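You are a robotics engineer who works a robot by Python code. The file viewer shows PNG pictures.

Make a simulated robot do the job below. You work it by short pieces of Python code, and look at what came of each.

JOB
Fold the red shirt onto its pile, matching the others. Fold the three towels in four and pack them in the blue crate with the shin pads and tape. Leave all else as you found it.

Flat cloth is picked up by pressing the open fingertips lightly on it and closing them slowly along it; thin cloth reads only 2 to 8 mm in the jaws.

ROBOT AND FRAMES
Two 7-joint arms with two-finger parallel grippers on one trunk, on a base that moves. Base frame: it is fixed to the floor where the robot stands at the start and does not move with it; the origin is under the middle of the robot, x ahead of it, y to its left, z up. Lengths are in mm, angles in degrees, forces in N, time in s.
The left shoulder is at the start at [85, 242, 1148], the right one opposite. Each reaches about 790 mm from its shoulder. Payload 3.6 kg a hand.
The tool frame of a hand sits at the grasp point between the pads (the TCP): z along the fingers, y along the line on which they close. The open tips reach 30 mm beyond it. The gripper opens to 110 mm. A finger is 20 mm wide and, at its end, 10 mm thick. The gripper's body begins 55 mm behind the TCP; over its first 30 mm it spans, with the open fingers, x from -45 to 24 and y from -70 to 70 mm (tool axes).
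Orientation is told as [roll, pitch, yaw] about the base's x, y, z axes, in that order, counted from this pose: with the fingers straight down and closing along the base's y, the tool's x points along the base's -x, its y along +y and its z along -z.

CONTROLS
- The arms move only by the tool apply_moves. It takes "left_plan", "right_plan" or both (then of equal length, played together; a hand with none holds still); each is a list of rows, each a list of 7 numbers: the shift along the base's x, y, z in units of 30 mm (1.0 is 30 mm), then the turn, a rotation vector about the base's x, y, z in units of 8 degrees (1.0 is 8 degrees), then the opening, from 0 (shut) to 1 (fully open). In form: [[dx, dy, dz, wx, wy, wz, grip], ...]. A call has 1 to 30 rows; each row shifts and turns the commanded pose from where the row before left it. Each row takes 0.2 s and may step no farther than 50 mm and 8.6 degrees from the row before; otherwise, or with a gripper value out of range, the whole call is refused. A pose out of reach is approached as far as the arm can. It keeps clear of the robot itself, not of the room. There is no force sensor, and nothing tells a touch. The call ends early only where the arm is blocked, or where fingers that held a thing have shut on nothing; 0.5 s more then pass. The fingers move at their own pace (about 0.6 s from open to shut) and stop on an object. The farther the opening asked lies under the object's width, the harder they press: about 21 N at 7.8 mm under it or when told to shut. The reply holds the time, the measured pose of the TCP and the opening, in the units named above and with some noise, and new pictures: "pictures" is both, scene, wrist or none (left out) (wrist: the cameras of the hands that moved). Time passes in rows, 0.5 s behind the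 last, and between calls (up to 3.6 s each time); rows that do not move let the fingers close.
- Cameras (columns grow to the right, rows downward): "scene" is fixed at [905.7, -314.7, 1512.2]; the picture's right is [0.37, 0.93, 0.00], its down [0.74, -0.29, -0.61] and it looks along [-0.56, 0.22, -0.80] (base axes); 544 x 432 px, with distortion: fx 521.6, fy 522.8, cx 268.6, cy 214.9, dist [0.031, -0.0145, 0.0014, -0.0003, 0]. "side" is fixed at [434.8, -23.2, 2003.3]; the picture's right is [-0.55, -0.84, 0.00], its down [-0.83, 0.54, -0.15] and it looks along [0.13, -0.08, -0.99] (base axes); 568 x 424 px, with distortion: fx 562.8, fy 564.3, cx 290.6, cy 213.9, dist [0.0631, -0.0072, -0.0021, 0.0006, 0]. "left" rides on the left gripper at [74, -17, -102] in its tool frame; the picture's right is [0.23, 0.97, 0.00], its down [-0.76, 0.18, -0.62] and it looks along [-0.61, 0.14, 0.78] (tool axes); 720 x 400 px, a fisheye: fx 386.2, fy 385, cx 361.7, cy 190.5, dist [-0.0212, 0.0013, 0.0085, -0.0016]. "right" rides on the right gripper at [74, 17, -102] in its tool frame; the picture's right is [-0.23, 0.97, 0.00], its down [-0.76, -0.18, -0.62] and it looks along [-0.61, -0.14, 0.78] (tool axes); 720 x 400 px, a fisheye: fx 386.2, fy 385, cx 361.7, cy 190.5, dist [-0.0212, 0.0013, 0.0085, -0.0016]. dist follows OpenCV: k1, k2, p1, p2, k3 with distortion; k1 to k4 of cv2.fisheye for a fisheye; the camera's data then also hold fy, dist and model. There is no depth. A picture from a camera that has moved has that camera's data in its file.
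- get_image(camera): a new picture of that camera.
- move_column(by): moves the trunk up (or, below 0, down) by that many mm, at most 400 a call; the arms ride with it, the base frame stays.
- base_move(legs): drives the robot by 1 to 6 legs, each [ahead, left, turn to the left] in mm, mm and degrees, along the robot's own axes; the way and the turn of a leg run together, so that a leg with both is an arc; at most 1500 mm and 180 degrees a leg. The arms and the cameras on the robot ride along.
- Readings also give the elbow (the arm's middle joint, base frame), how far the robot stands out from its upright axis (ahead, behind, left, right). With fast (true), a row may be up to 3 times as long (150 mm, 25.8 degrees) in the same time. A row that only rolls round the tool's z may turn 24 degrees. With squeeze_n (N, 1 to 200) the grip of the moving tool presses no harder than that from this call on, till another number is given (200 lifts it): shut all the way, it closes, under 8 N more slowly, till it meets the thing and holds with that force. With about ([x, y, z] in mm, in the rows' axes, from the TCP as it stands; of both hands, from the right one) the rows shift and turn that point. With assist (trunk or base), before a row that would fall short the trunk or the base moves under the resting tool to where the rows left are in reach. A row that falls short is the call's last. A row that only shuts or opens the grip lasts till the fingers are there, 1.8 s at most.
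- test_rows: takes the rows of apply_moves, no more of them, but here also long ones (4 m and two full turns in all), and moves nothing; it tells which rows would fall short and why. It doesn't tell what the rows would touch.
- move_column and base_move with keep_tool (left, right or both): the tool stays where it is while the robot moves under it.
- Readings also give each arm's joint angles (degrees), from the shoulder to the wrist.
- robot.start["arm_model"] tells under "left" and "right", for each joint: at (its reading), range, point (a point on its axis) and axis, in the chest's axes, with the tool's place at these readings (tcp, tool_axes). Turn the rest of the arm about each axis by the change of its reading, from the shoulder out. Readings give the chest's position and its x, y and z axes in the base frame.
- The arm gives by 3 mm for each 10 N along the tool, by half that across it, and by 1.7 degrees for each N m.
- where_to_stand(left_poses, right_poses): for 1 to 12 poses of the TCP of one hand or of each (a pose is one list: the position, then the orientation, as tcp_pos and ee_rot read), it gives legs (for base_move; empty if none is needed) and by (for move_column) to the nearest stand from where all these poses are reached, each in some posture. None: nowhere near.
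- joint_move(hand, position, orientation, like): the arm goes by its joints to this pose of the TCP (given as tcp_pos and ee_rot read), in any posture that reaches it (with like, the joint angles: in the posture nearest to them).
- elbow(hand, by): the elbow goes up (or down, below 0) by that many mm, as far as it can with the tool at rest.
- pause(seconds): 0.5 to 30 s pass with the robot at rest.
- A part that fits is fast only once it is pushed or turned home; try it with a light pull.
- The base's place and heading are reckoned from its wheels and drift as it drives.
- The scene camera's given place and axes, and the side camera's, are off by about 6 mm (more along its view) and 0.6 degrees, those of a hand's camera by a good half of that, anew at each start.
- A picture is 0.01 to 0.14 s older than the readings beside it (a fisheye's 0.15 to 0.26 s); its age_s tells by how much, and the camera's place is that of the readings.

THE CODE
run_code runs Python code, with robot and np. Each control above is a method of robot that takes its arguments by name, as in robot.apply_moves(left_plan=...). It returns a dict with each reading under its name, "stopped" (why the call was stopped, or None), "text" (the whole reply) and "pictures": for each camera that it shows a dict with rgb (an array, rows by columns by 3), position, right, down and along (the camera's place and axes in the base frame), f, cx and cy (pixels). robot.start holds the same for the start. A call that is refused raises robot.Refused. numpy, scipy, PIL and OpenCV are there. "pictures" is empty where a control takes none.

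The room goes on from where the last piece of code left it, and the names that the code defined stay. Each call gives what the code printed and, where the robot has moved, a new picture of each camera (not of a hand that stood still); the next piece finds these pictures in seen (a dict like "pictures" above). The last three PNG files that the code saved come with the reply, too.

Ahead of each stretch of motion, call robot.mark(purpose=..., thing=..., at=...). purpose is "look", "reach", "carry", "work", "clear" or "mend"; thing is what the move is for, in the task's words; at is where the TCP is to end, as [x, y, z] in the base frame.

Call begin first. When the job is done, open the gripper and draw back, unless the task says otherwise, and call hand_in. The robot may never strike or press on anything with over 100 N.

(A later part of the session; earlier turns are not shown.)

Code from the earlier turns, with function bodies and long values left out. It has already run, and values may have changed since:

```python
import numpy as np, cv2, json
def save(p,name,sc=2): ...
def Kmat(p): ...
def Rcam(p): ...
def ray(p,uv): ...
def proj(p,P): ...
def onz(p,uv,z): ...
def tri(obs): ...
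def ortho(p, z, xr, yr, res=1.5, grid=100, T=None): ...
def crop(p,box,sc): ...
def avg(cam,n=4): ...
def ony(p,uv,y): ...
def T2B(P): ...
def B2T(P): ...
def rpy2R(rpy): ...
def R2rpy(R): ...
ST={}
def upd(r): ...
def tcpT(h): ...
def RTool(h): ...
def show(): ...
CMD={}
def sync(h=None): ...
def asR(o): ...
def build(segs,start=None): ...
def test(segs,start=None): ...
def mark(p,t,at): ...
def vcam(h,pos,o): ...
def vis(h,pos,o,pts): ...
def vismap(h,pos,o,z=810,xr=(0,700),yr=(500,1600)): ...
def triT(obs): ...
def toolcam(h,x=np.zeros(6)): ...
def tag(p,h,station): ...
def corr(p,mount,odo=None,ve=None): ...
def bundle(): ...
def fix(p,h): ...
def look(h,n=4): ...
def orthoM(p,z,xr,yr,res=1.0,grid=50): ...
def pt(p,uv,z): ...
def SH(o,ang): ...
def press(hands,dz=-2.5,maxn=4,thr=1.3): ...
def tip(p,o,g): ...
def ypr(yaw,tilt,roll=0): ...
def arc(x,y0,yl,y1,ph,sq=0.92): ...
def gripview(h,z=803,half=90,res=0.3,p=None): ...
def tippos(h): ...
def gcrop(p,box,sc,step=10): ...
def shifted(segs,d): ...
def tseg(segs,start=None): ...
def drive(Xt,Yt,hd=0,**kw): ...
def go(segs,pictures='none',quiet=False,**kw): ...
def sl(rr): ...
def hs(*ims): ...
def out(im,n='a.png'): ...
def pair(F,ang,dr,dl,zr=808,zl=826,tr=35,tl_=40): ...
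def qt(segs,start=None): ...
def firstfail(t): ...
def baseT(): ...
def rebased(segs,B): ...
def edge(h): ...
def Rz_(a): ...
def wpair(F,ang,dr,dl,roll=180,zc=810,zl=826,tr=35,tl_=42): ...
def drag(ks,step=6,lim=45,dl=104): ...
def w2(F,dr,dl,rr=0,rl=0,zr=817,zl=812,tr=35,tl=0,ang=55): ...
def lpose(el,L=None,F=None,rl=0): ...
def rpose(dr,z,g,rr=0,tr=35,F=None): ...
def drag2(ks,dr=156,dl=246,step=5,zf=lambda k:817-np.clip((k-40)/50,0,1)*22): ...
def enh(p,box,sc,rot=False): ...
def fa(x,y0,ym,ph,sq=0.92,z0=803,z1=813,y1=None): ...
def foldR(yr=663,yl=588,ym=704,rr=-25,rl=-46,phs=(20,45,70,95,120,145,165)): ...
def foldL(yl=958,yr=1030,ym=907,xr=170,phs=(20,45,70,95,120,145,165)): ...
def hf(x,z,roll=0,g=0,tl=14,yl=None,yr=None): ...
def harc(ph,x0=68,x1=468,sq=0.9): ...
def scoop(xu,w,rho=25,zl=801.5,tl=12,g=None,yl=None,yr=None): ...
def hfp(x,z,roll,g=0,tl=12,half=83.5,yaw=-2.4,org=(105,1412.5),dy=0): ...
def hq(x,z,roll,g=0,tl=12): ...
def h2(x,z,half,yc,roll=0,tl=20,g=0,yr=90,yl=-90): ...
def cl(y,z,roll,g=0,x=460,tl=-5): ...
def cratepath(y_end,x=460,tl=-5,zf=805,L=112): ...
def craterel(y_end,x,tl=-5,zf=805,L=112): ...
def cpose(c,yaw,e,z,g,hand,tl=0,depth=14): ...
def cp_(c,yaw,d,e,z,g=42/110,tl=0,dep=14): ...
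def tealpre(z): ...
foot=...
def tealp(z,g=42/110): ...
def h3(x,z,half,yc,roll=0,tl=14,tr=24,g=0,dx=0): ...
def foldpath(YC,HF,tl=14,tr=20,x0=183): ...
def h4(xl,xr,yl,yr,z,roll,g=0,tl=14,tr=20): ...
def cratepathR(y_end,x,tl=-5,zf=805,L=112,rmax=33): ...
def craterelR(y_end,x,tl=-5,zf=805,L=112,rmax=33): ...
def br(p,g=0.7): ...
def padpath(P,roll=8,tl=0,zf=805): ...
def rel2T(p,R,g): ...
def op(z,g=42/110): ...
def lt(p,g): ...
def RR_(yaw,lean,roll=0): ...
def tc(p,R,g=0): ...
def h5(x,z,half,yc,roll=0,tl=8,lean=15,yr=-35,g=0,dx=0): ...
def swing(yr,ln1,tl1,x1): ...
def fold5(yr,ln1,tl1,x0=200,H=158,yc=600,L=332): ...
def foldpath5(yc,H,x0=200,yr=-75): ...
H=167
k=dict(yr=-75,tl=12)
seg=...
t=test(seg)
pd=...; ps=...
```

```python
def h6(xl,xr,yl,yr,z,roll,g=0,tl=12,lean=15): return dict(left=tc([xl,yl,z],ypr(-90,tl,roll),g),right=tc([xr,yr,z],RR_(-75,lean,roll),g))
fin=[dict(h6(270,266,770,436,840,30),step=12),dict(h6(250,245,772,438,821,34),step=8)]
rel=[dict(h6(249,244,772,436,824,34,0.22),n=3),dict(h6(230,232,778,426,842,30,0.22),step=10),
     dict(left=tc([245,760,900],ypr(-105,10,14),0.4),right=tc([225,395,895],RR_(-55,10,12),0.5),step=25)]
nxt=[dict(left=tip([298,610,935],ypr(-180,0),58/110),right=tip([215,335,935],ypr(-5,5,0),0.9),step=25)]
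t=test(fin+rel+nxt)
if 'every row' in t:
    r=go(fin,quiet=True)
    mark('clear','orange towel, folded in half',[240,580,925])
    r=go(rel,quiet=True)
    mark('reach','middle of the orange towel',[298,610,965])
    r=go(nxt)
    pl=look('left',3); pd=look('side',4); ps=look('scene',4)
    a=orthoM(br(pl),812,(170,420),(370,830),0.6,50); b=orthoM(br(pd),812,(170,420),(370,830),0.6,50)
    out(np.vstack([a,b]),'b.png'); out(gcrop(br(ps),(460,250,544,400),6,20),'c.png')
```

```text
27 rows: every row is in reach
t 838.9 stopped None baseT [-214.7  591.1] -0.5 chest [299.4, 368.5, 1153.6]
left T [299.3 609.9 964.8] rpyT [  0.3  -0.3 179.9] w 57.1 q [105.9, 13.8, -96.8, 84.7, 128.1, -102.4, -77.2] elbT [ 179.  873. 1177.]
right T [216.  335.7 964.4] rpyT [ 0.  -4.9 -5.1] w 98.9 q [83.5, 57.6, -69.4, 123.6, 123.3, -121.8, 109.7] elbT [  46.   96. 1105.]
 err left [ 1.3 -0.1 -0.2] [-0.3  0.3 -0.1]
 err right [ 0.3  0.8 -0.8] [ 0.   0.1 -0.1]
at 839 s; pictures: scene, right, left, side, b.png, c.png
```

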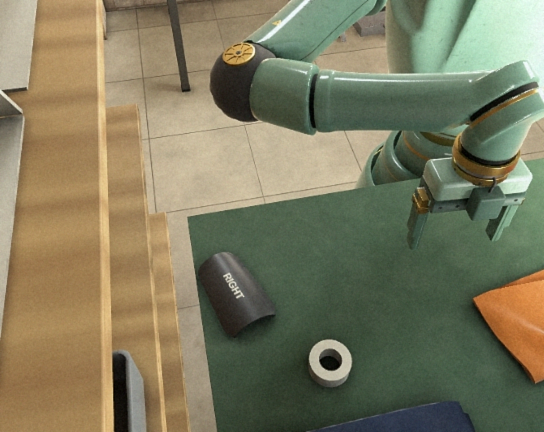

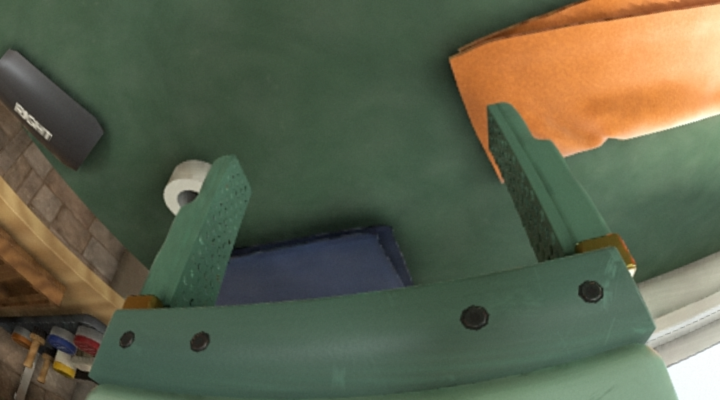

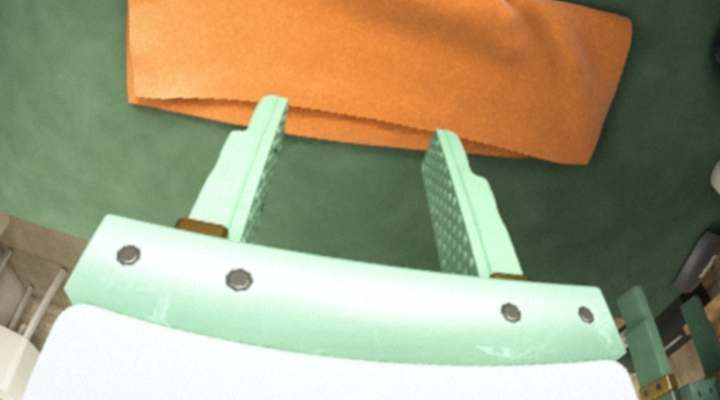

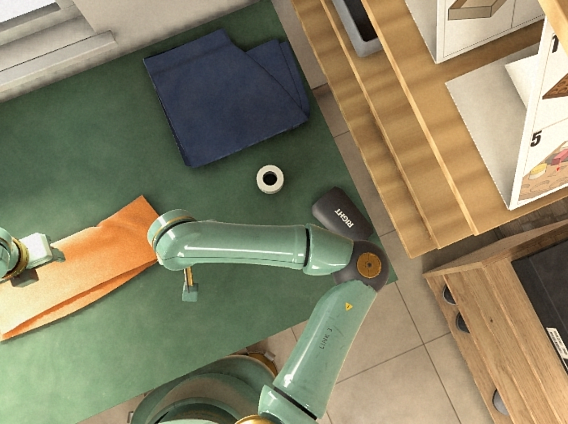

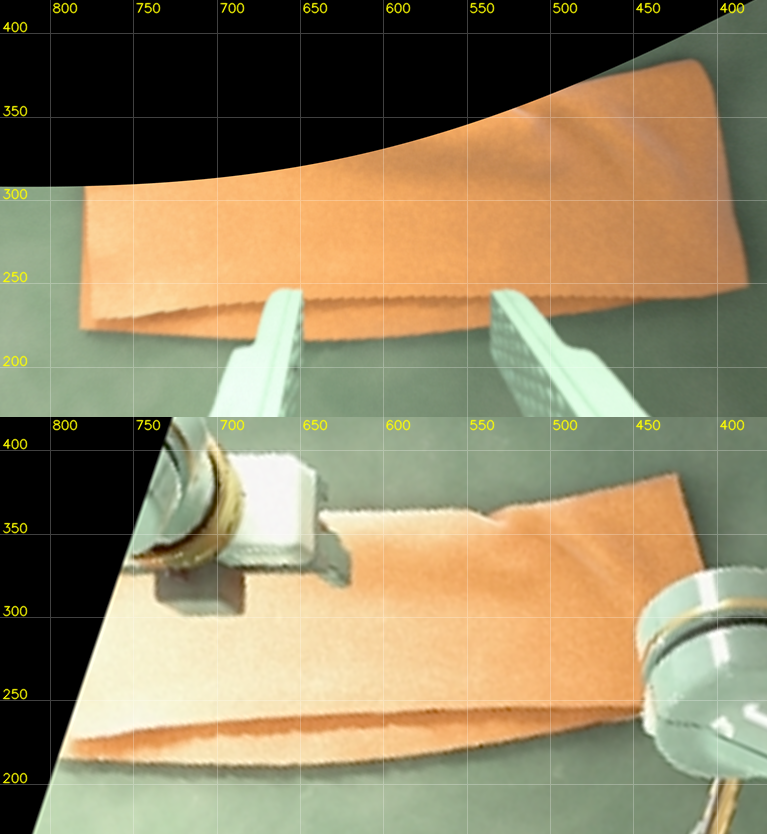

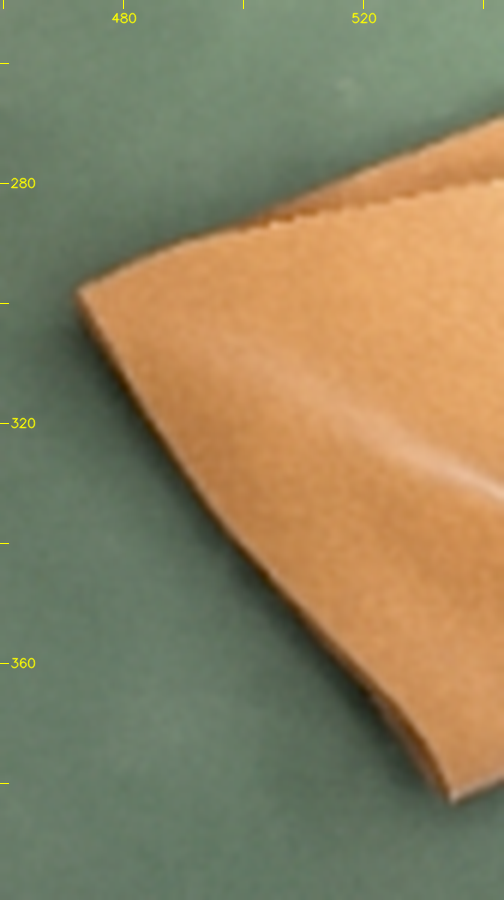

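```python
RL=ypr(-176,-5); g0=58/110; c=[294,587]
seg=[dict(left=tip([*c,830],RL,g0),step=30),dict(left=tip([*c,810],RL,g0),step=12),dict(left=tip([*c,803],RL,g0),n=2),dict(left=(None,None,0),n=8),dict(left=(None,None,0),n=1)]
r=go(seg)
mark('work','orange towel: second fold',[294,587,865])
r=go([dict(left=tip([*c,840],RL,0),step=10)])
pr=look('right',3); pd=look('side',3); out(hs(gcrop(br(pr),(430,0,720,200),3,20),gcrop(br(pd),(0,190,170,350),4,20)),'a.png')
```

```text
t 844.3 stopped None baseT [-214.7  591.1] -0.5 chest [298.5, 368.4, 1154.0]
left T [296.6 586.7 837.7] rpyT [   0.3    5.  -176.3] w 13.2 q [92.5, 8.9, -102.4, 81.4, 105.2, -88.3, -74.4] elbT [ 179.  847. 1102.]
right T [215.4 335.9 964.8] rpyT [ 0.  -4.9 -5.1] w 98.9 q [83.5, 57.6, -69.4, 123.6, 123.3, -121.8, 109.7] elbT [  46.   96. 1105.]
 err left [ 2.  -0.3  4.5] [-0.3 -0.  -0.3]
t 845.6 stopped None baseT [-214.7  591.1] -0.6 chest [299.2, 368.3, 1153.7]
left T [296.5 587.2 869.5] rpyT [   0.3    4.8 -176.3] w 10.3 q [96.1, 9.8, -101.2, 83.8, 109.4, -91.4, -72.7] elbT [ 181.  852. 1122.]
right T [216.  335.7 964.6] rpyT [ 0.  -4.9 -5.1] w 98.9 q [83.5, 57.6, -69.4, 123.6, 123.3, -121.8, 109.8] elbT [  46.   96. 1105.]
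 err left [ 1.8  0.2 -0.7] [-0.3  0.2 -0.3]
at 846 s; pictures: scene, left, side, a.png
```

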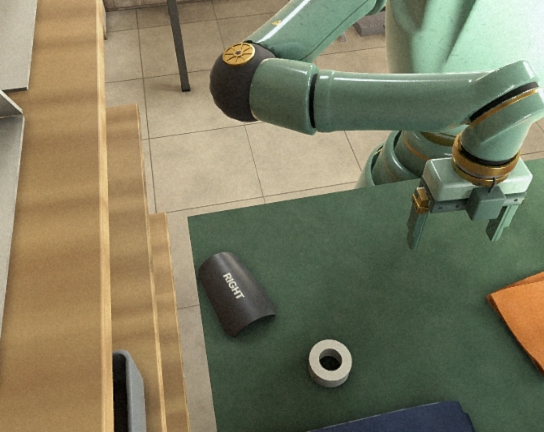

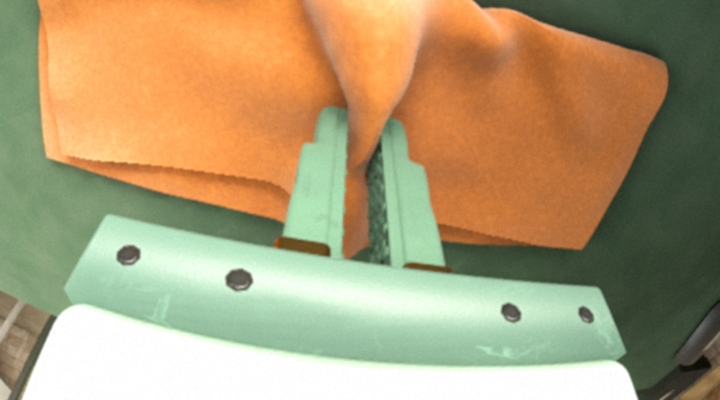

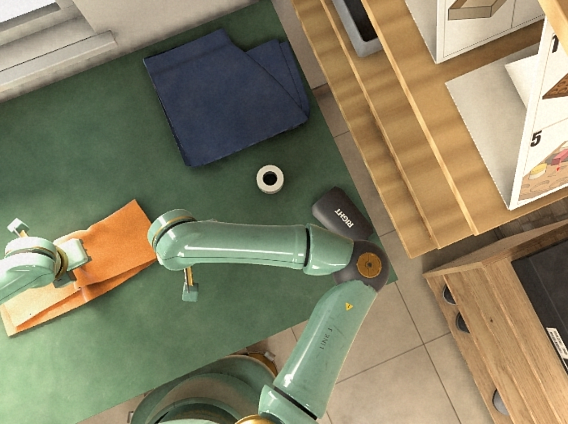

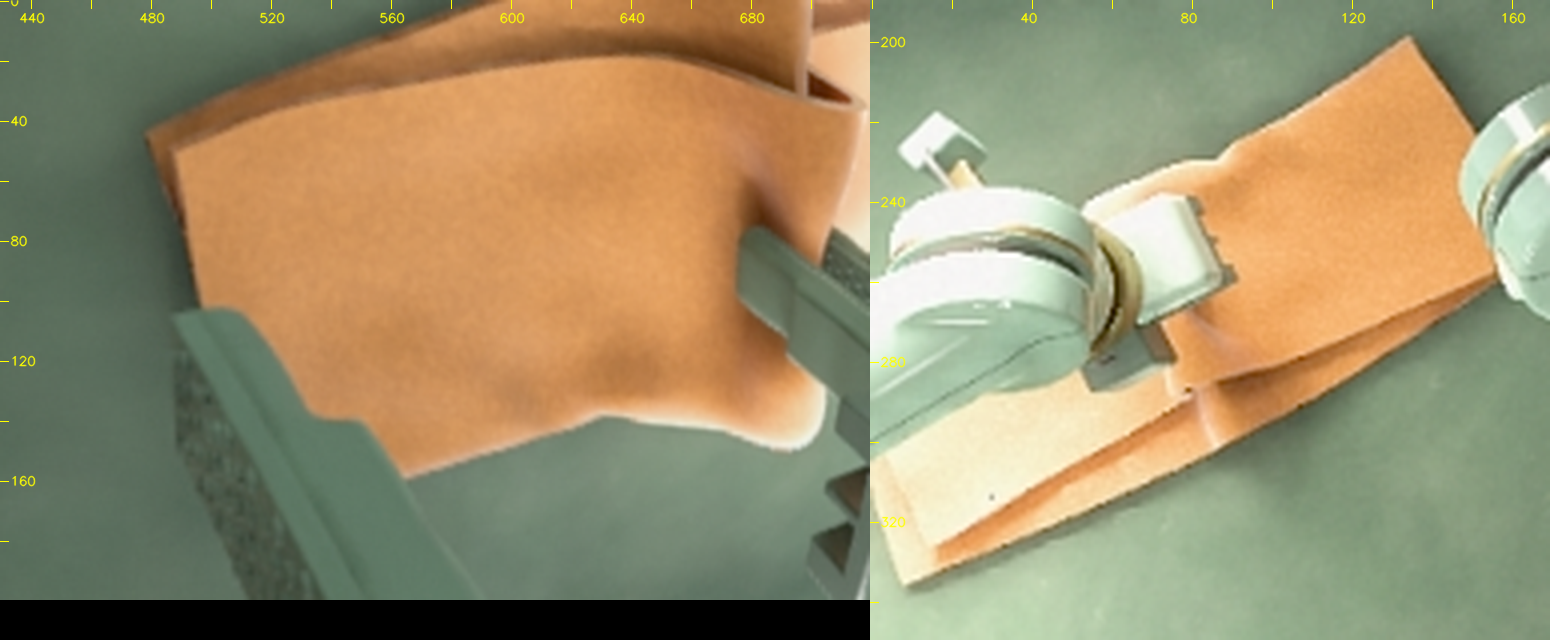

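```python
RP=ypr(17,0); cP=np.array([160,39])
seg=[dict(left=tip([296,595,960],RL,0),right=tip([190,170,920],ypr(8,2),0.86),step=24),dict(left=tip([300,625,1078],RL,0),right=tip([cP[0],cP[1]+10,862],RP,0.86),step=24)]
t=test(seg+[dict(right=tip([*cP,802],RP,0.86))])
if 'every row' in t:
    mark('reach','RIGHT shin pad (orange towel lifted meanwhile)',[160,49,892])
    r=go(seg[:1]); print('elbow',B2T(np.array(ST['right_elbow'])))
```

```text
15 rows: every row is in reach
t 848.0 stopped None baseT [-214.7  591.1] -0.6 chest [299.3, 368.3, 1153.7]
left T [299.1 595.4 989.2] rpyT [   0.2    4.7 -176.3] w 10.3 q [109.3, 12.2, -96.7, 86.8, 126.1, -102.0, -69.7] elbT [ 178.  865. 1196.]
right T [191.1 170.9 949.2] rpyT [-0.1 -1.9  7.9] w 96.0 q [70.7, 82.4, -60.1, 116.5, 121.6, -110.2, 60.1] elbT [ -74.   41. 1130.]
 err left [ 2.4  0.3 -1. ] [-0.2  0.3 -0.3]
 err right [ 0.8  0.9 -0.8] [-0.1  0.1 -0.1]
elbow [ -74.24516168   40.94479169 1130.1       ]
at 848 s; pictures: scene, right, left, side
```

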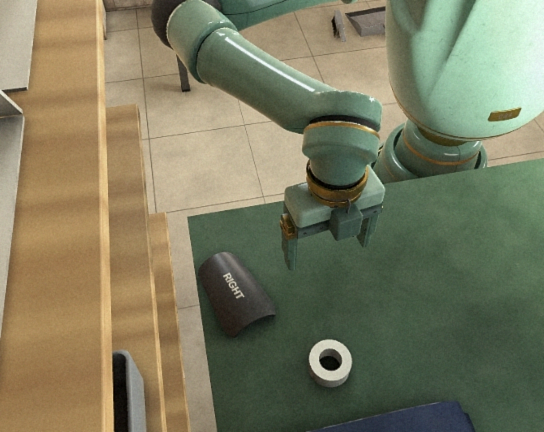

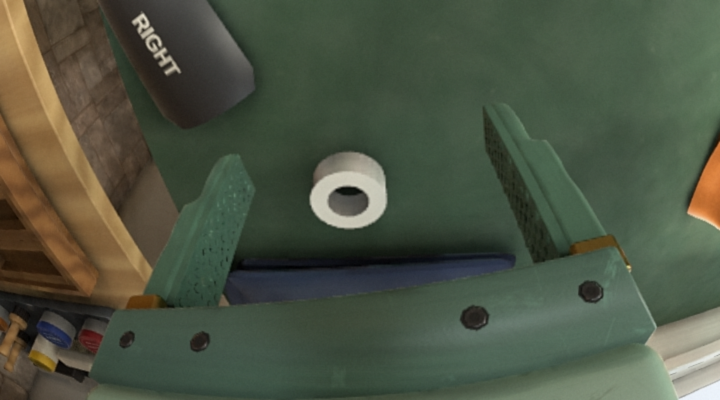

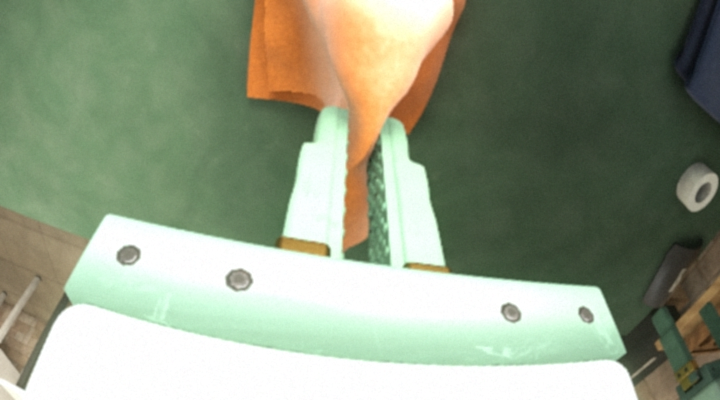

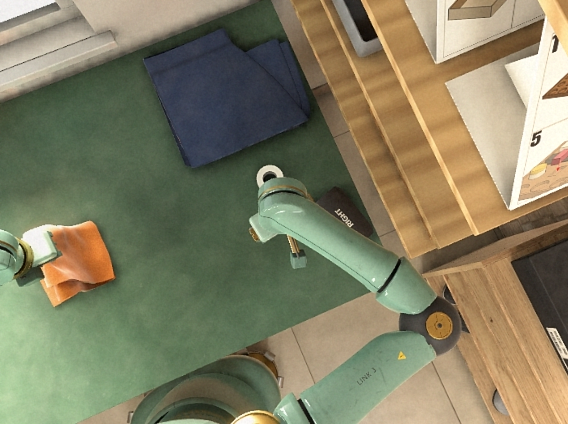

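```python
pr=look('right',4)
out(orthoM(br(pr),805,(90,380),(-90,230),0.4,50),'a.png')
print('board',[pt(pr,uv,860).round() for uv in ((32,40),(78,145),(130,245))],[pt(pr,uv,840).round() for uv in ((32,40),(78,145),(130,245))])
print('tape top',pt(pr,(348,200),825).round())
```

```text
board [array([124., -27., 860.]), array([205., -26., 860.]), array([305., -32., 860.])] [array([125., -49., 840.]), array([215., -49., 840.]), array([327., -55., 840.])]
tape top [300. 151. 825.]
at 848 s; pictures: a.png
```

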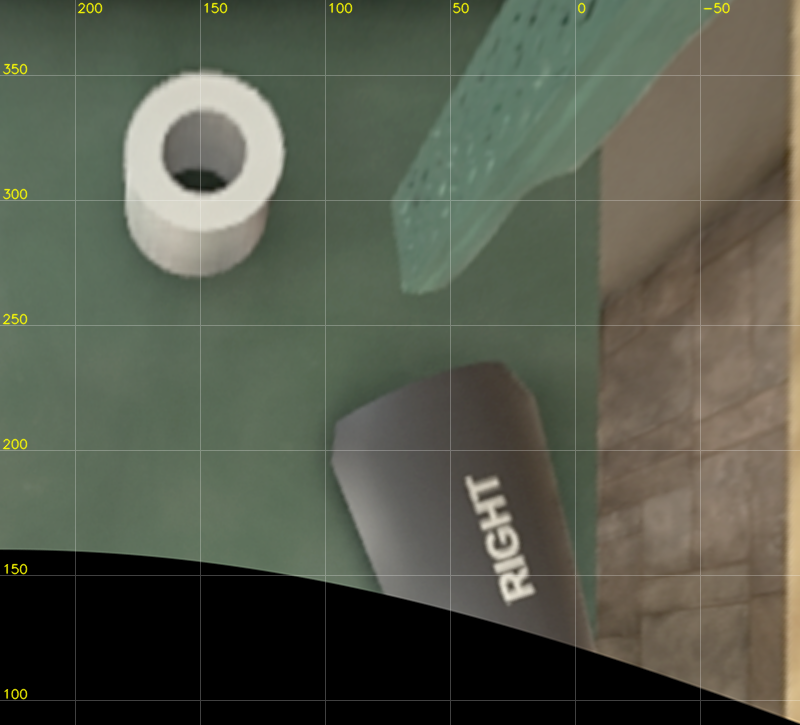

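```python
cP=np.array([161,44])
seg=[dict(left=tip([300,625,1078],RL,0),right=tip([cP[0],cP[1]+6,862],RP,0.86),step=22)]
r=go(seg); pr=look('right',3); pd=look('side',3)
out(hs(orthoM(br(pr),803,(80,260),(-60,130),0.3,50),gcrop(foot(br(pr),tip([*cP,802],RP,0),94),(150,0,570,260),2,20)),'b.png')
out(gcrop(br(pd),(0,190,130,320),6,20),'a.png')
```

```text
t 850.3 stopped None baseT [-214.7  591.1] -0.6 chest [299.1, 368.1, 1154.7]
left T [ 302.1  624.4 1107.2] rpyT [   0.2    4.7 -176.3] w 10.3 q [122.9, 15.2, -94.9, 83.3, 143.9, -112.5, -71.2] elbT [ 156.  881. 1268.]
right T [161.7  50.3 891.2] rpyT [ 0.1 -0.1 17.2] w 96.0 q [60.7, 92.0, -64.3, 101.4, 115.5, -90.7, 18.9] elbT [-120.   34. 1151.]
 err left [ 1.5 -0.6 -1. ] [-0.2  0.3 -0.3]
 err right [ 0.7  0.3 -0.8] [ 0.1 -0.1  0.2]
at 851 s; pictures: scene, right, left, side, b.png, a.png
```

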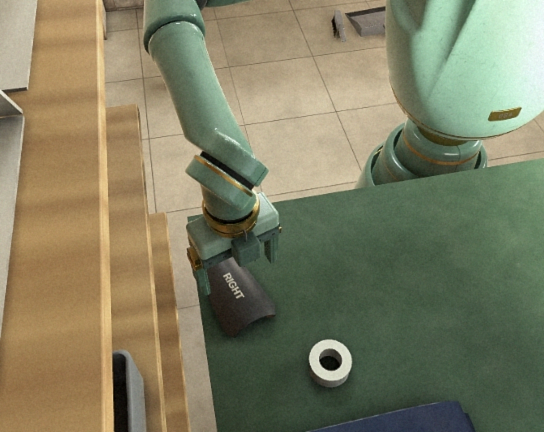

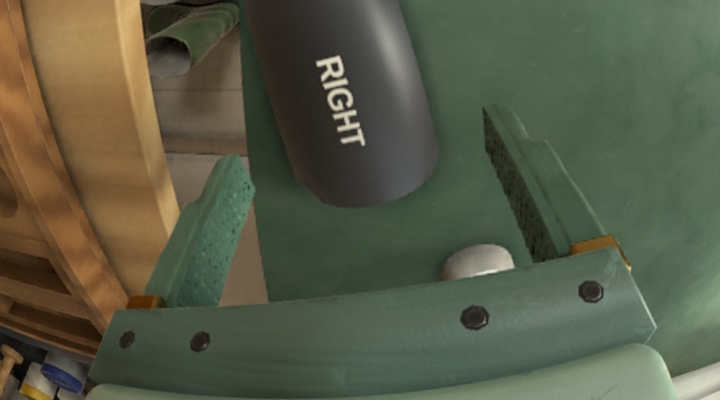

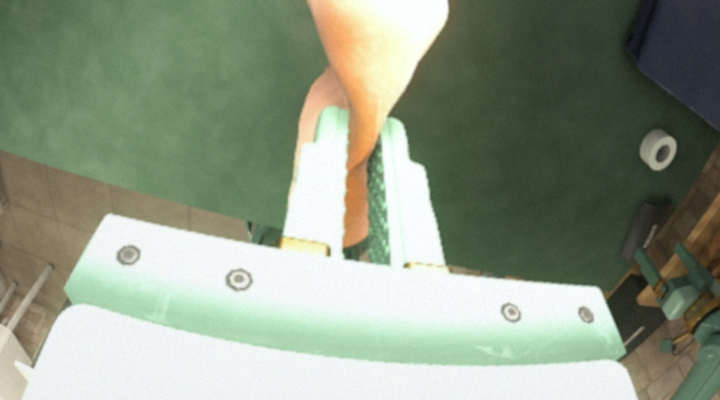

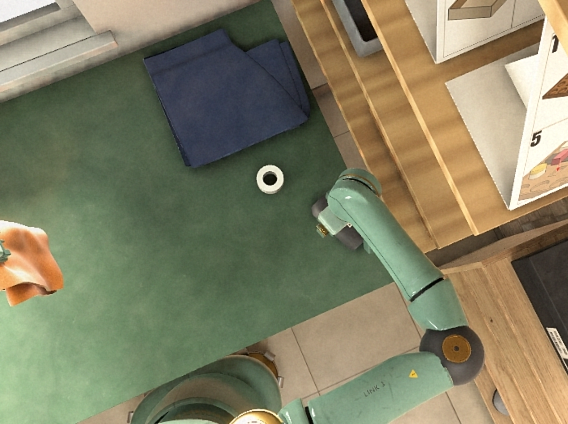

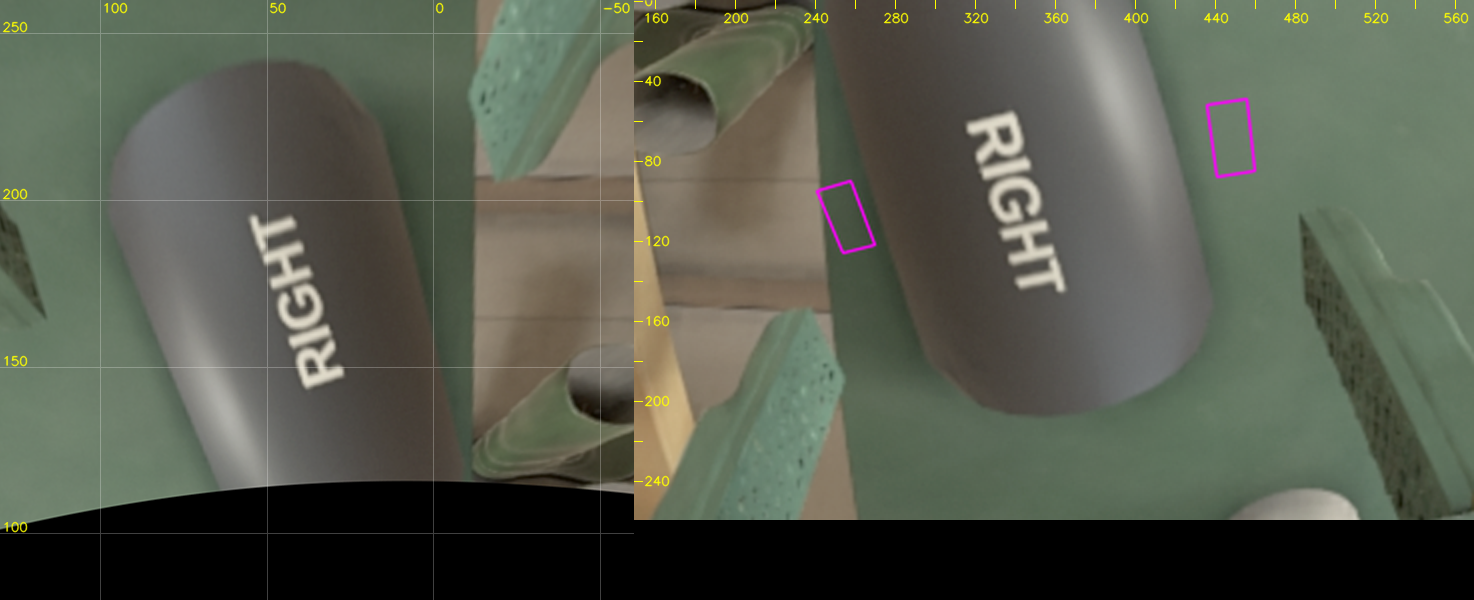

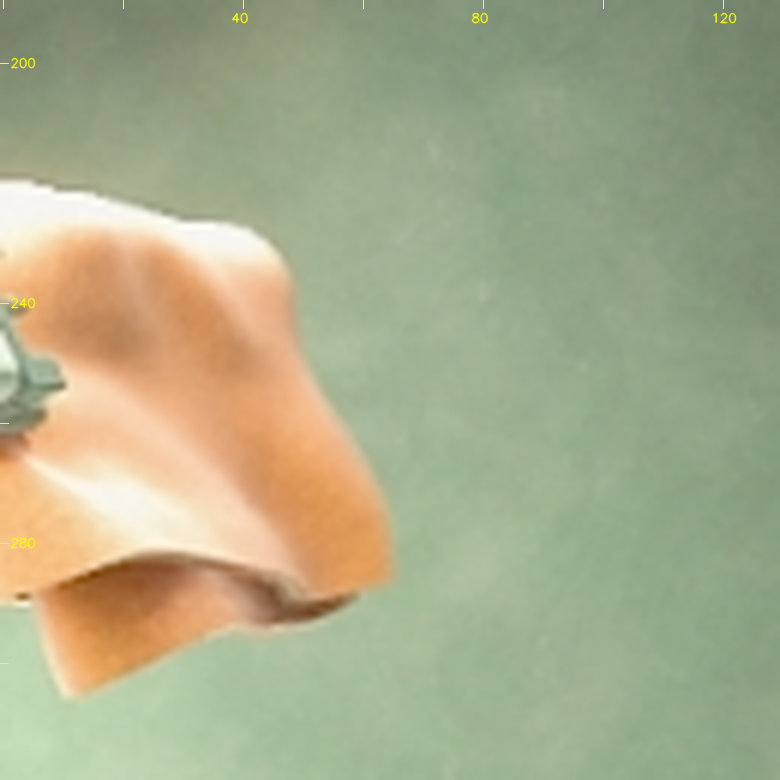

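```python
cP=np.array([162,42.5]); RP=ypr(18,0)
r=go([dict(right=tip([*cP,816],RP,0.86),step=22),dict(right=tip([*cP,802],RP,0.85),step=7),dict(right=(None,None,0.55),n=4),dict(right=(None,None,0.55),n=1)])
mark('carry','RIGHT shin pad and orange towel to the crate',[165,55,870])
r=go([dict(right=tip([164,50,838],RP,0.55),step=12)])
pr=look('right',2)
```

```text
t 855.2 stopped None baseT [-214.7  591.1] -0.6 chest [299.0, 368.3, 1154.7]
left T [ 302.   624.5 1107.2] rpyT [   0.2    4.7 -176.3] w 10.3 q [122.9, 15.2, -94.9, 83.3, 143.9, -112.5, -71.2] elbT [ 156.  881. 1268.]
right T [162.8  43.5 831.9] rpyT [-0.2  0.1 18.1] w 79.0 q [55.6, 88.0, -67.8, 96.2, 108.6, -80.3, 12.9] elbT [-105.   35. 1133.]
 err right [ 0.8  1.  -0.1] [-0.2  0.   0.1]
t 856.6 stopped None baseT [-214.7  591.1] -0.6 chest [299.1, 368.0, 1154.7]
left T [ 302.2  624.3 1107.1] rpyT [   0.2    4.7 -176.3] w 10.3 q [122.9, 15.2, -94.9, 83.3, 143.9, -112.5, -71.2] elbT [ 156.  881. 1268.]
right T [164.7  50.8 867.5] rpyT [-0.2  0.  18.1] w 79.0 q [58.0, 90.1, -64.9, 99.8, 112.2, -87.0, 16.8] elbT [-113.   35. 1143.]
 err right [ 0.7  0.8 -0.5] [-0.2 -0.1  0.1]
at 857 s; pictures: scene, right, side
```

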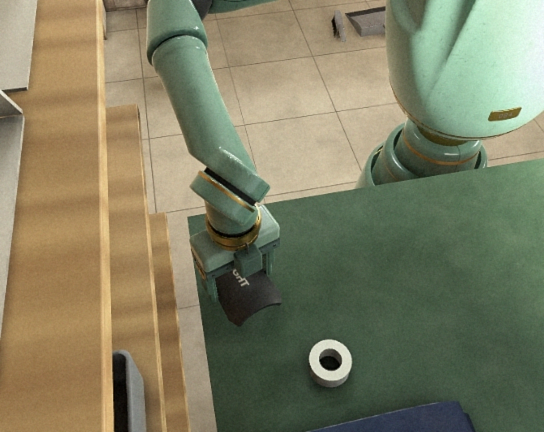

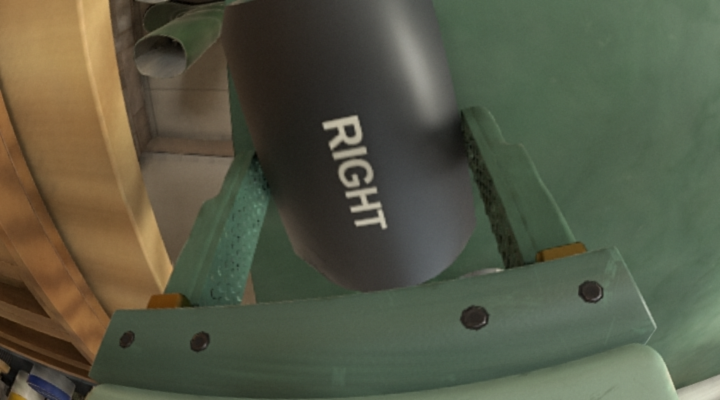

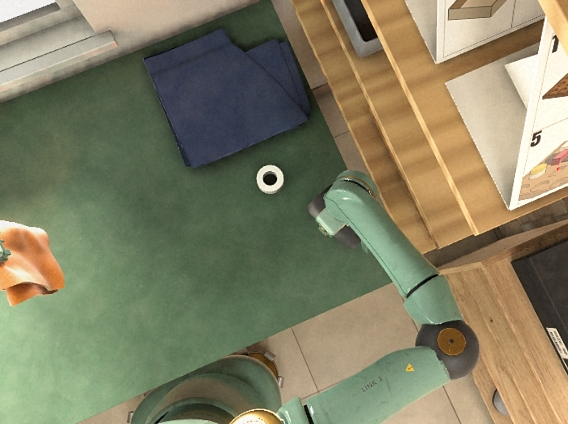

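```python
seg=[dict(right=tip([175,120,900],ypr(22,0),0.55),step=25),dict(right=tip([225,290,948],ypr(35,0),0.55),step=32)]
t=test(seg)
if 'every row' in t:
    r=go(seg,quiet=True)
    r=drive(-200,1140,0); CMD['left']=(tcpT('left'),RTool('left'),0.); CMD['right']=(tcpT('right'),RTool('right'),0.55)
    XO=474
    seg=[dict(cl(1340,1080,2,x=440,tl=-7),step=32),dict(cl(1500,1075,2,x=XO-2,tl=-7),step=28)]
    layO=[dict(cl(1528,1030,2,x=XO,tl=-6),step=16),dict(cl(1502,1004,5,x=XO),step=12),dict(cl(1468,978,10,x=XO),step=14),dict(cl(1400,915,22,x=XO),step=16),dict(cl(1350,872,32,x=XO),step=14),dict(cl(1330,862,35,x=XO),step=8)]
    t=test(seg+layO)
    if 'every row' in t:
        mark('carry','orange towel to the crate',[XO,1500,1105])
        r=go(seg); pl=look('left',3)
        out(hs(orthoM(br(pl),879,(330,680),(1150,1620),0.8,50),orthoM(br(pl),830,(330,680),(1150,1620),0.8,50)),'b.png')
```

```text
10 rows: every row is in reach
t 862.7 stopped None baseT [-208.9 1135.7] -0.4 chest [401.3, 906.2, 1154.5]
left T [ 310.4 1175.  1107.3] rpyT [   0.2    4.7 -175.9] w 10.3 q [122.9, 15.2, -94.9, 83.3, 143.9, -112.5, -71.2] elbT [ 162. 1430. 1268.]
right T [235.5 841.2 977.8] rpyT [-0.1  0.  35.4] w 79.0 q [81.1, 60.7, -63.3, 116.7, 132.3, -129.1, 64.1] elbT [  43.  634. 1106.]
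41 rows: left hand would fall short: row 19, 20, 21 (row 19: the arm is stretched; short by 11.0 mm and 1.0 degrees; the last pose is in reach with the trunk moved by -150.0 mm; with assist the robot looks for a place from which the rows are in reach)
at 863 s; pictures: scene, right, left, side
```

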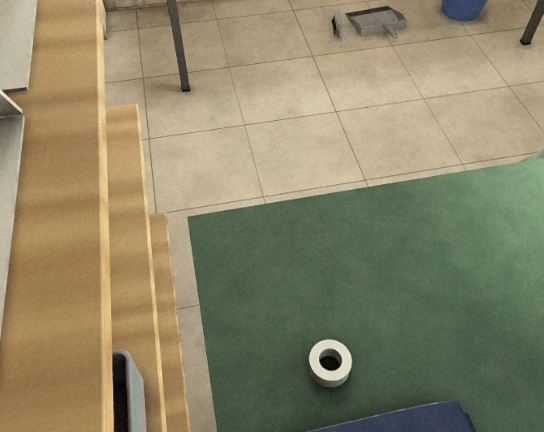

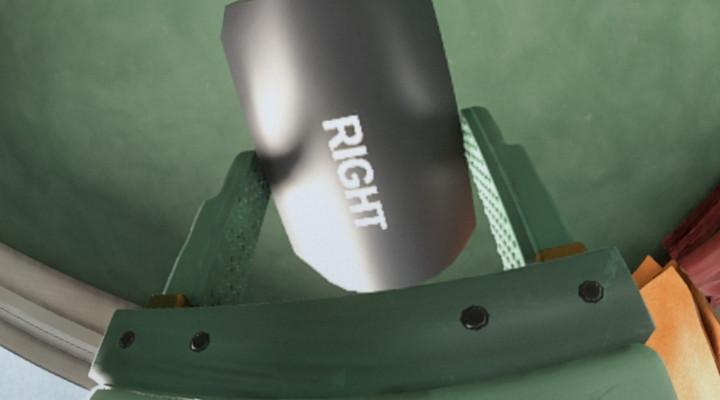

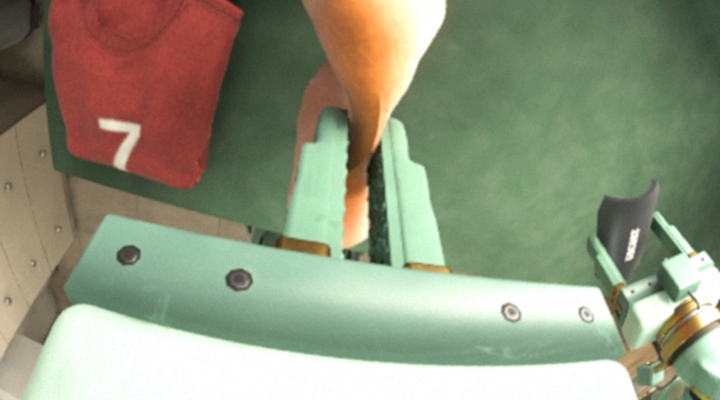

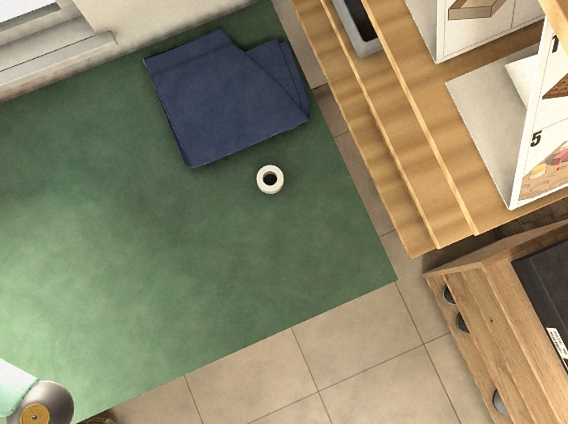

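```python
XO=476
seg=[dict(cl(1225,1078,-4,x=420,tl=-8),step=28),dict(cl(1240,1062,-5,x=XO-4,tl=-9),step=18)]
layO=[dict(cl(1238,1030,-6,x=XO,tl=-9),step=14),dict(cl(1262,1004,-8,x=XO,tl=-8),step=12),dict(cl(1296,978,-12,x=XO,tl=-7),step=14),dict(cl(1364,915,-24,x=XO,tl=-6),step=16),dict(cl(1414,872,-34,x=XO),step=14),dict(cl(1436,860,-38,x=XO),step=8)]
relO=[dict(cl(1437,865,-38,g=0.27,x=XO),n=3),dict(cl(1464,888,-36,g=0.27,x=XO),step=10),dict(cl(1476,930,-22,g=0.4,x=XO-2),step=22)]
t=test(seg+layO); t2=qt(seg+layO+relO); print(t2[:300])
if 'every row' in t and 'every row' in t2:
    mark('carry','orange towel to the crate',[XO,1240,1092])
    r=go(seg); pl=look('left',3)
    out(hs(orthoM(br(pl),879,(330,680),(1150,1620),0.8,50),orthoM(br(pl),830,(330,680),(1150,1620),0.8,50)),'b.png')
```

```text
37 rows: left hand would fall short: row 16, 17, 18, 19 (row 16: the arm is stretched; short by 12.0 mm and 2.0 degrees; the last pose is in reach with the trunk moved by -150.0 mm; with assist the robot looks for a place from which the rows are in reach)
left hand would fall short: row 7, 8, 9, 10, 11 (row 7: the arm is stretched; short by 24.0 mm and 3.0 degrees; the last pose is in reach with the trunk moved by -50.0 mm; with assist the robot looks for a place from which the rows are in reach)
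at 865 s; pictures: scene, side
```

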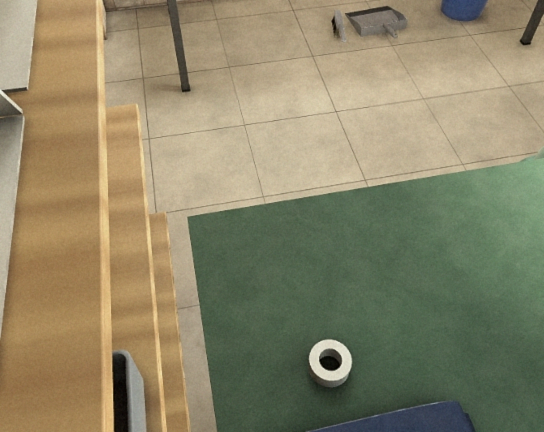

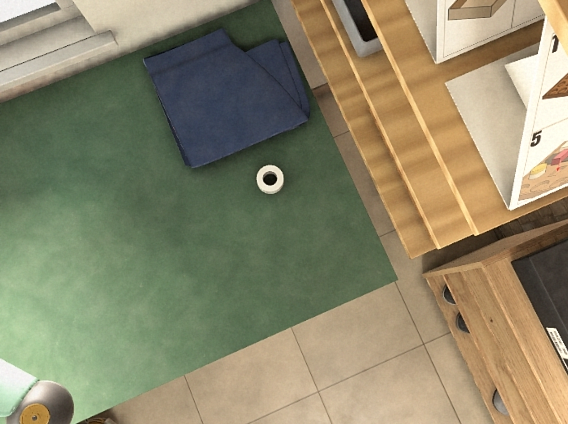

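```python
for tl in (-10,-12,-14):
    layO=[dict(cl(1238,1030,-6,x=XO,tl=-9),step=14),dict(cl(1262,1004,-8,x=XO,tl=-8),step=12),dict(cl(1296,978,-12,x=XO,tl=-8),step=14),dict(cl(1364,915,-24,x=XO,tl=tl+2),step=16),dict(cl(1414,872,-32,x=XO,tl=tl),step=14),dict(cl(1436,860,-35,x=XO,tl=tl),step=8)]
    relO=[dict(cl(1437,865,-35,g=0.27,x=XO,tl=tl),n=3),dict(cl(1463,888,-33,g=0.27,x=XO-3,tl=tl-1),step=10),dict(cl(1472,930,-20,g=0.4,x=XO-6,tl=tl-2),step=22)]
    t=test(seg+layO); t2=qt(seg+layO+relO); print(tl,t2[:200])
    if 'every row' in t and 'every row' in t2: break
if 'every row' in t and 'every row' in t2:
    mark('carry','orange towel to the crate',[XO,1240,1092])
    r=go(seg); pl=look('left',3)
    out(hs(orthoM(br(pl),879,(330,680),(1150,1620),0.8,50),orthoM(br(pl),830,(330,680),(1150,1620),0.8,50)),'b.png')
```

```text
36 rows: left hand would fall short: row 17, 18 (row 17: the arm is stretched; short by 6.0 mm and 1.0 degrees; the last pose is in reach with the trunk moved by -150.0 mm; with assist the robot looks for a place from which the rows are in reach)
-10 left hand would fall short: row 8, 9, 10 (row 8: the arm is stretched; short by 19.0 mm and 2.0 degrees; another posture of the arm reaches the last pose; with assist the robot looks for a place from 
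36 rows: left hand would fall short: row 18 (row 18: joint 7 at its end (1 is at the shoulder); short by 8.0 mm and 1.0 degrees; the last pose is in reach with the trunk moved by -100.0 mm; with assist the robot looks for a place from which the rows are in reach)
-12 left hand would fall short: row 8, 9 (row 8: joint 7 at its end (1 is at the shoulder); short by 9.0 mm and 1.0 degrees; another posture of the arm reaches the last pose; with assist the robot looks f
36 rows: every row is in reach
-14 every row is in reach
t 868.3 stopped None baseT [-208.8 1135.4] -0.4 chest [401.3, 905.0, 1154.5]
left T [ 473.1 1242.3 1092.6] rpyT [   5.     9.2 -179.7] w 10.3 q [111.4, 4.3, -84.0, 32.6, 127.3, -113.1, -113.9] elbT [ 183. 1371. 1215.]
right T [235.6 840.7 977.8] rpyT [ 0.   0.  35.4] w 79.0 q [81.1, 60.7, -63.3, 116.7, 132.3, -129.1, 64.1] elbT [  43.  634. 1106.]
 err left [-0.1 -0.3  0.2] [ 0.  -0.2  0.3]
at 869 s; pictures: scene, left, side, b.png
```

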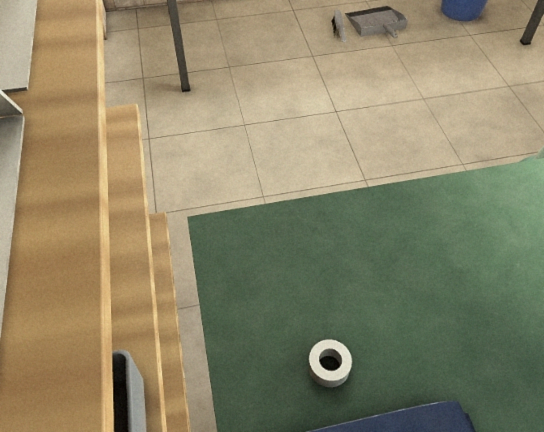

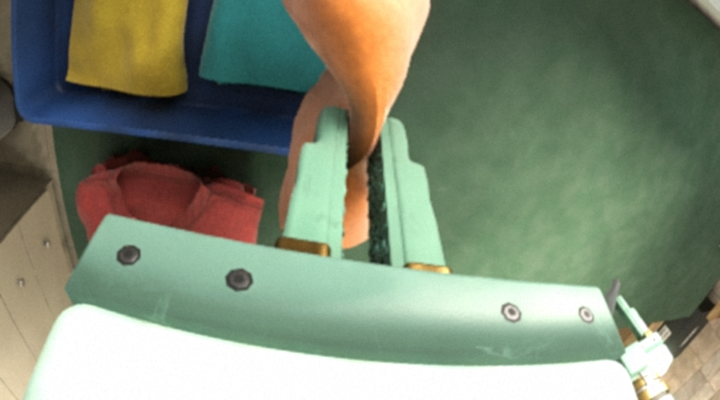

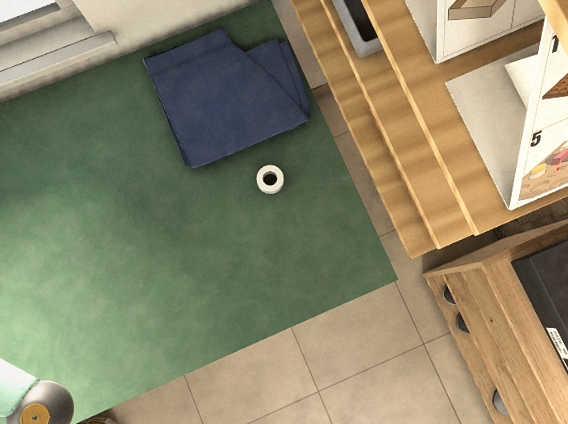

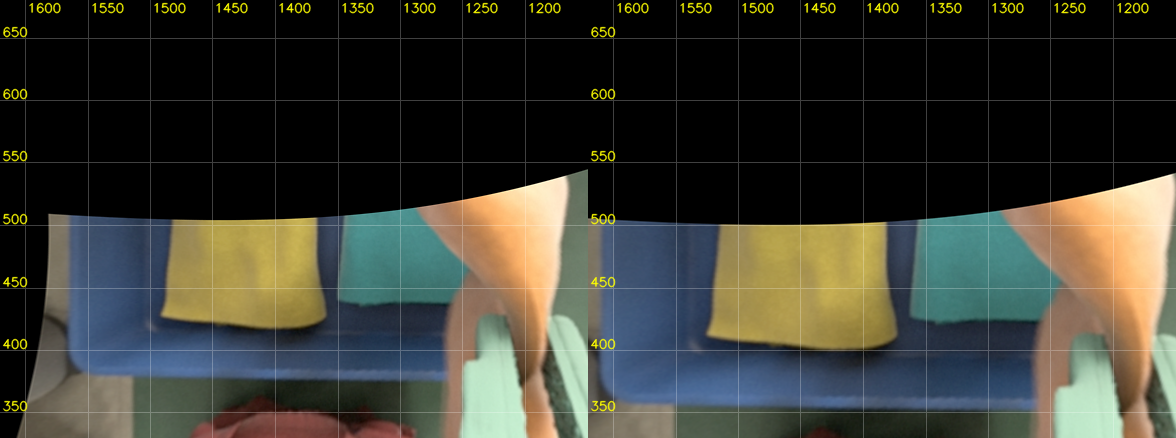

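```python
mark('carry','orange towel into the crate',[XO,1452,885])
r=go(layO); pl=look('left',3); out(br(pl)['rgb'],'a.png')
```

```text
t 875.5 stopped None baseT [-208.8 1135.4] -0.4 chest [401.2, 905.3, 1154.6]
left T [ 477.5 1452.9  887.2] rpyT [ 34.6  14.1 180. ] w 10.1 q [83.4, 22.9, -42.0, 15.0, 113.6, -97.7, -171.6] elbT [ 165. 1479. 1087.]
right T [235.5 840.9 977.9] rpyT [-0.1  0.  35.4] w 79.0 q [81.0, 60.7, -63.3, 116.7, 132.3, -129.1, 64.1] elbT [  43.  634. 1106.]
 err left [-1.5 -0.3  1.1] [ 0.4 -0.1  0.1]
at 876 s; pictures: scene, left, side, a.png
```

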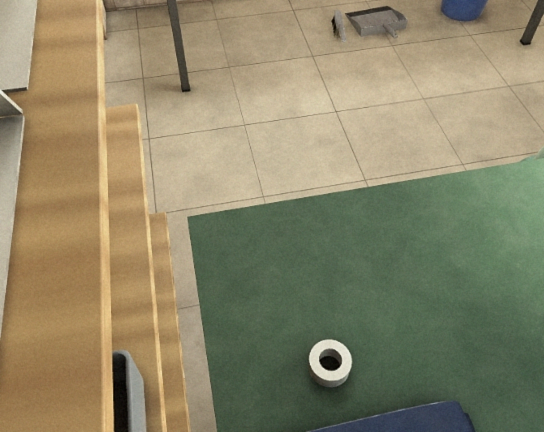

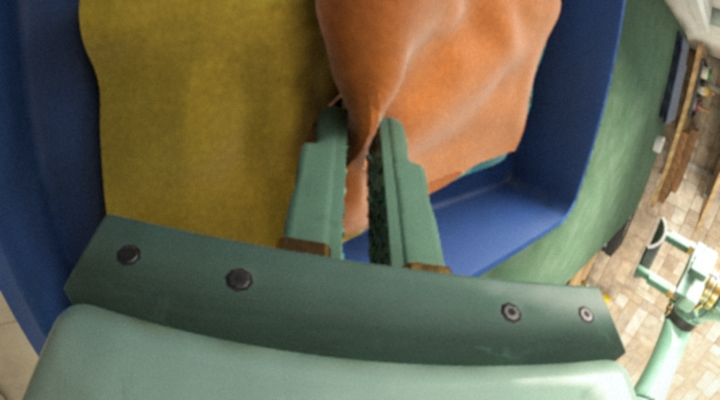

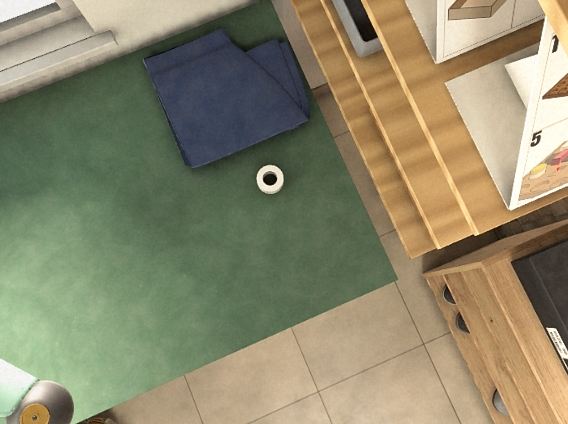

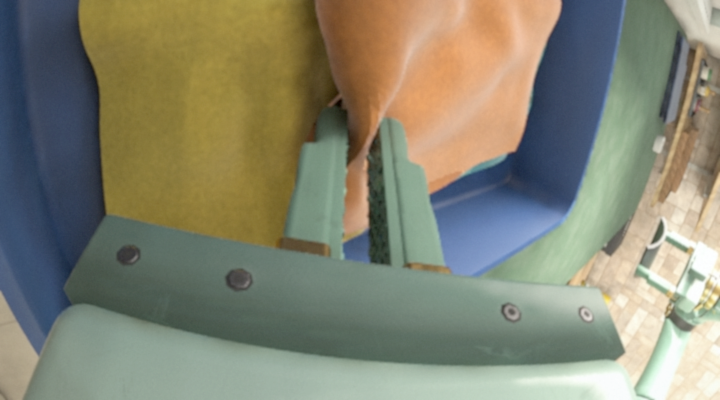

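```python
up=[dict(left=([455,1385,1040],ypr(-180,-28,0),0.9),step=30)]
t=test(relO+up)
if 'every row' in t:
    mark('clear','orange towel in the crate',[455,1385,1040])
    r=go(relO,quiet=True); p2=look('left',2)
    r=go(up); pl=look('left',4); crate4=pl
    out(gcrop(br(pl),(120,0,580,260),2.8,20),'a.png')
    out(orthoM(br(pl),850,(350,680),(1150,1600),0.55,50),'b.png'); out(br(p2)['rgb'],'c.png')
```

```text
15 rows: every row is in reach
t 879.5 stopped None baseT [-208.8 1135.4] -0.4 chest [401.1, 905.9, 1154.8]
left T [ 453.3 1385.1 1039.5] rpyT [   0.    28.1 -179.9] w 98.6 q [95.2, 38.9, -71.4, 82.2, 96.2, -100.5, -108.1] elbT [ 136. 1550. 1138.]
right T [235.5 841.2 977.9] rpyT [-0.1  0.  35.4] w 79.0 q [81.0, 60.7, -63.3, 116.7, 132.3, -129.1, 64.1] elbT [  43.  634. 1106.]
 err left [-1.7  0.1 -0.5] [ 0.  -0.1  0.1]
at 879 s; pictures: scene, left, side, a.png, b.png, c.png
```

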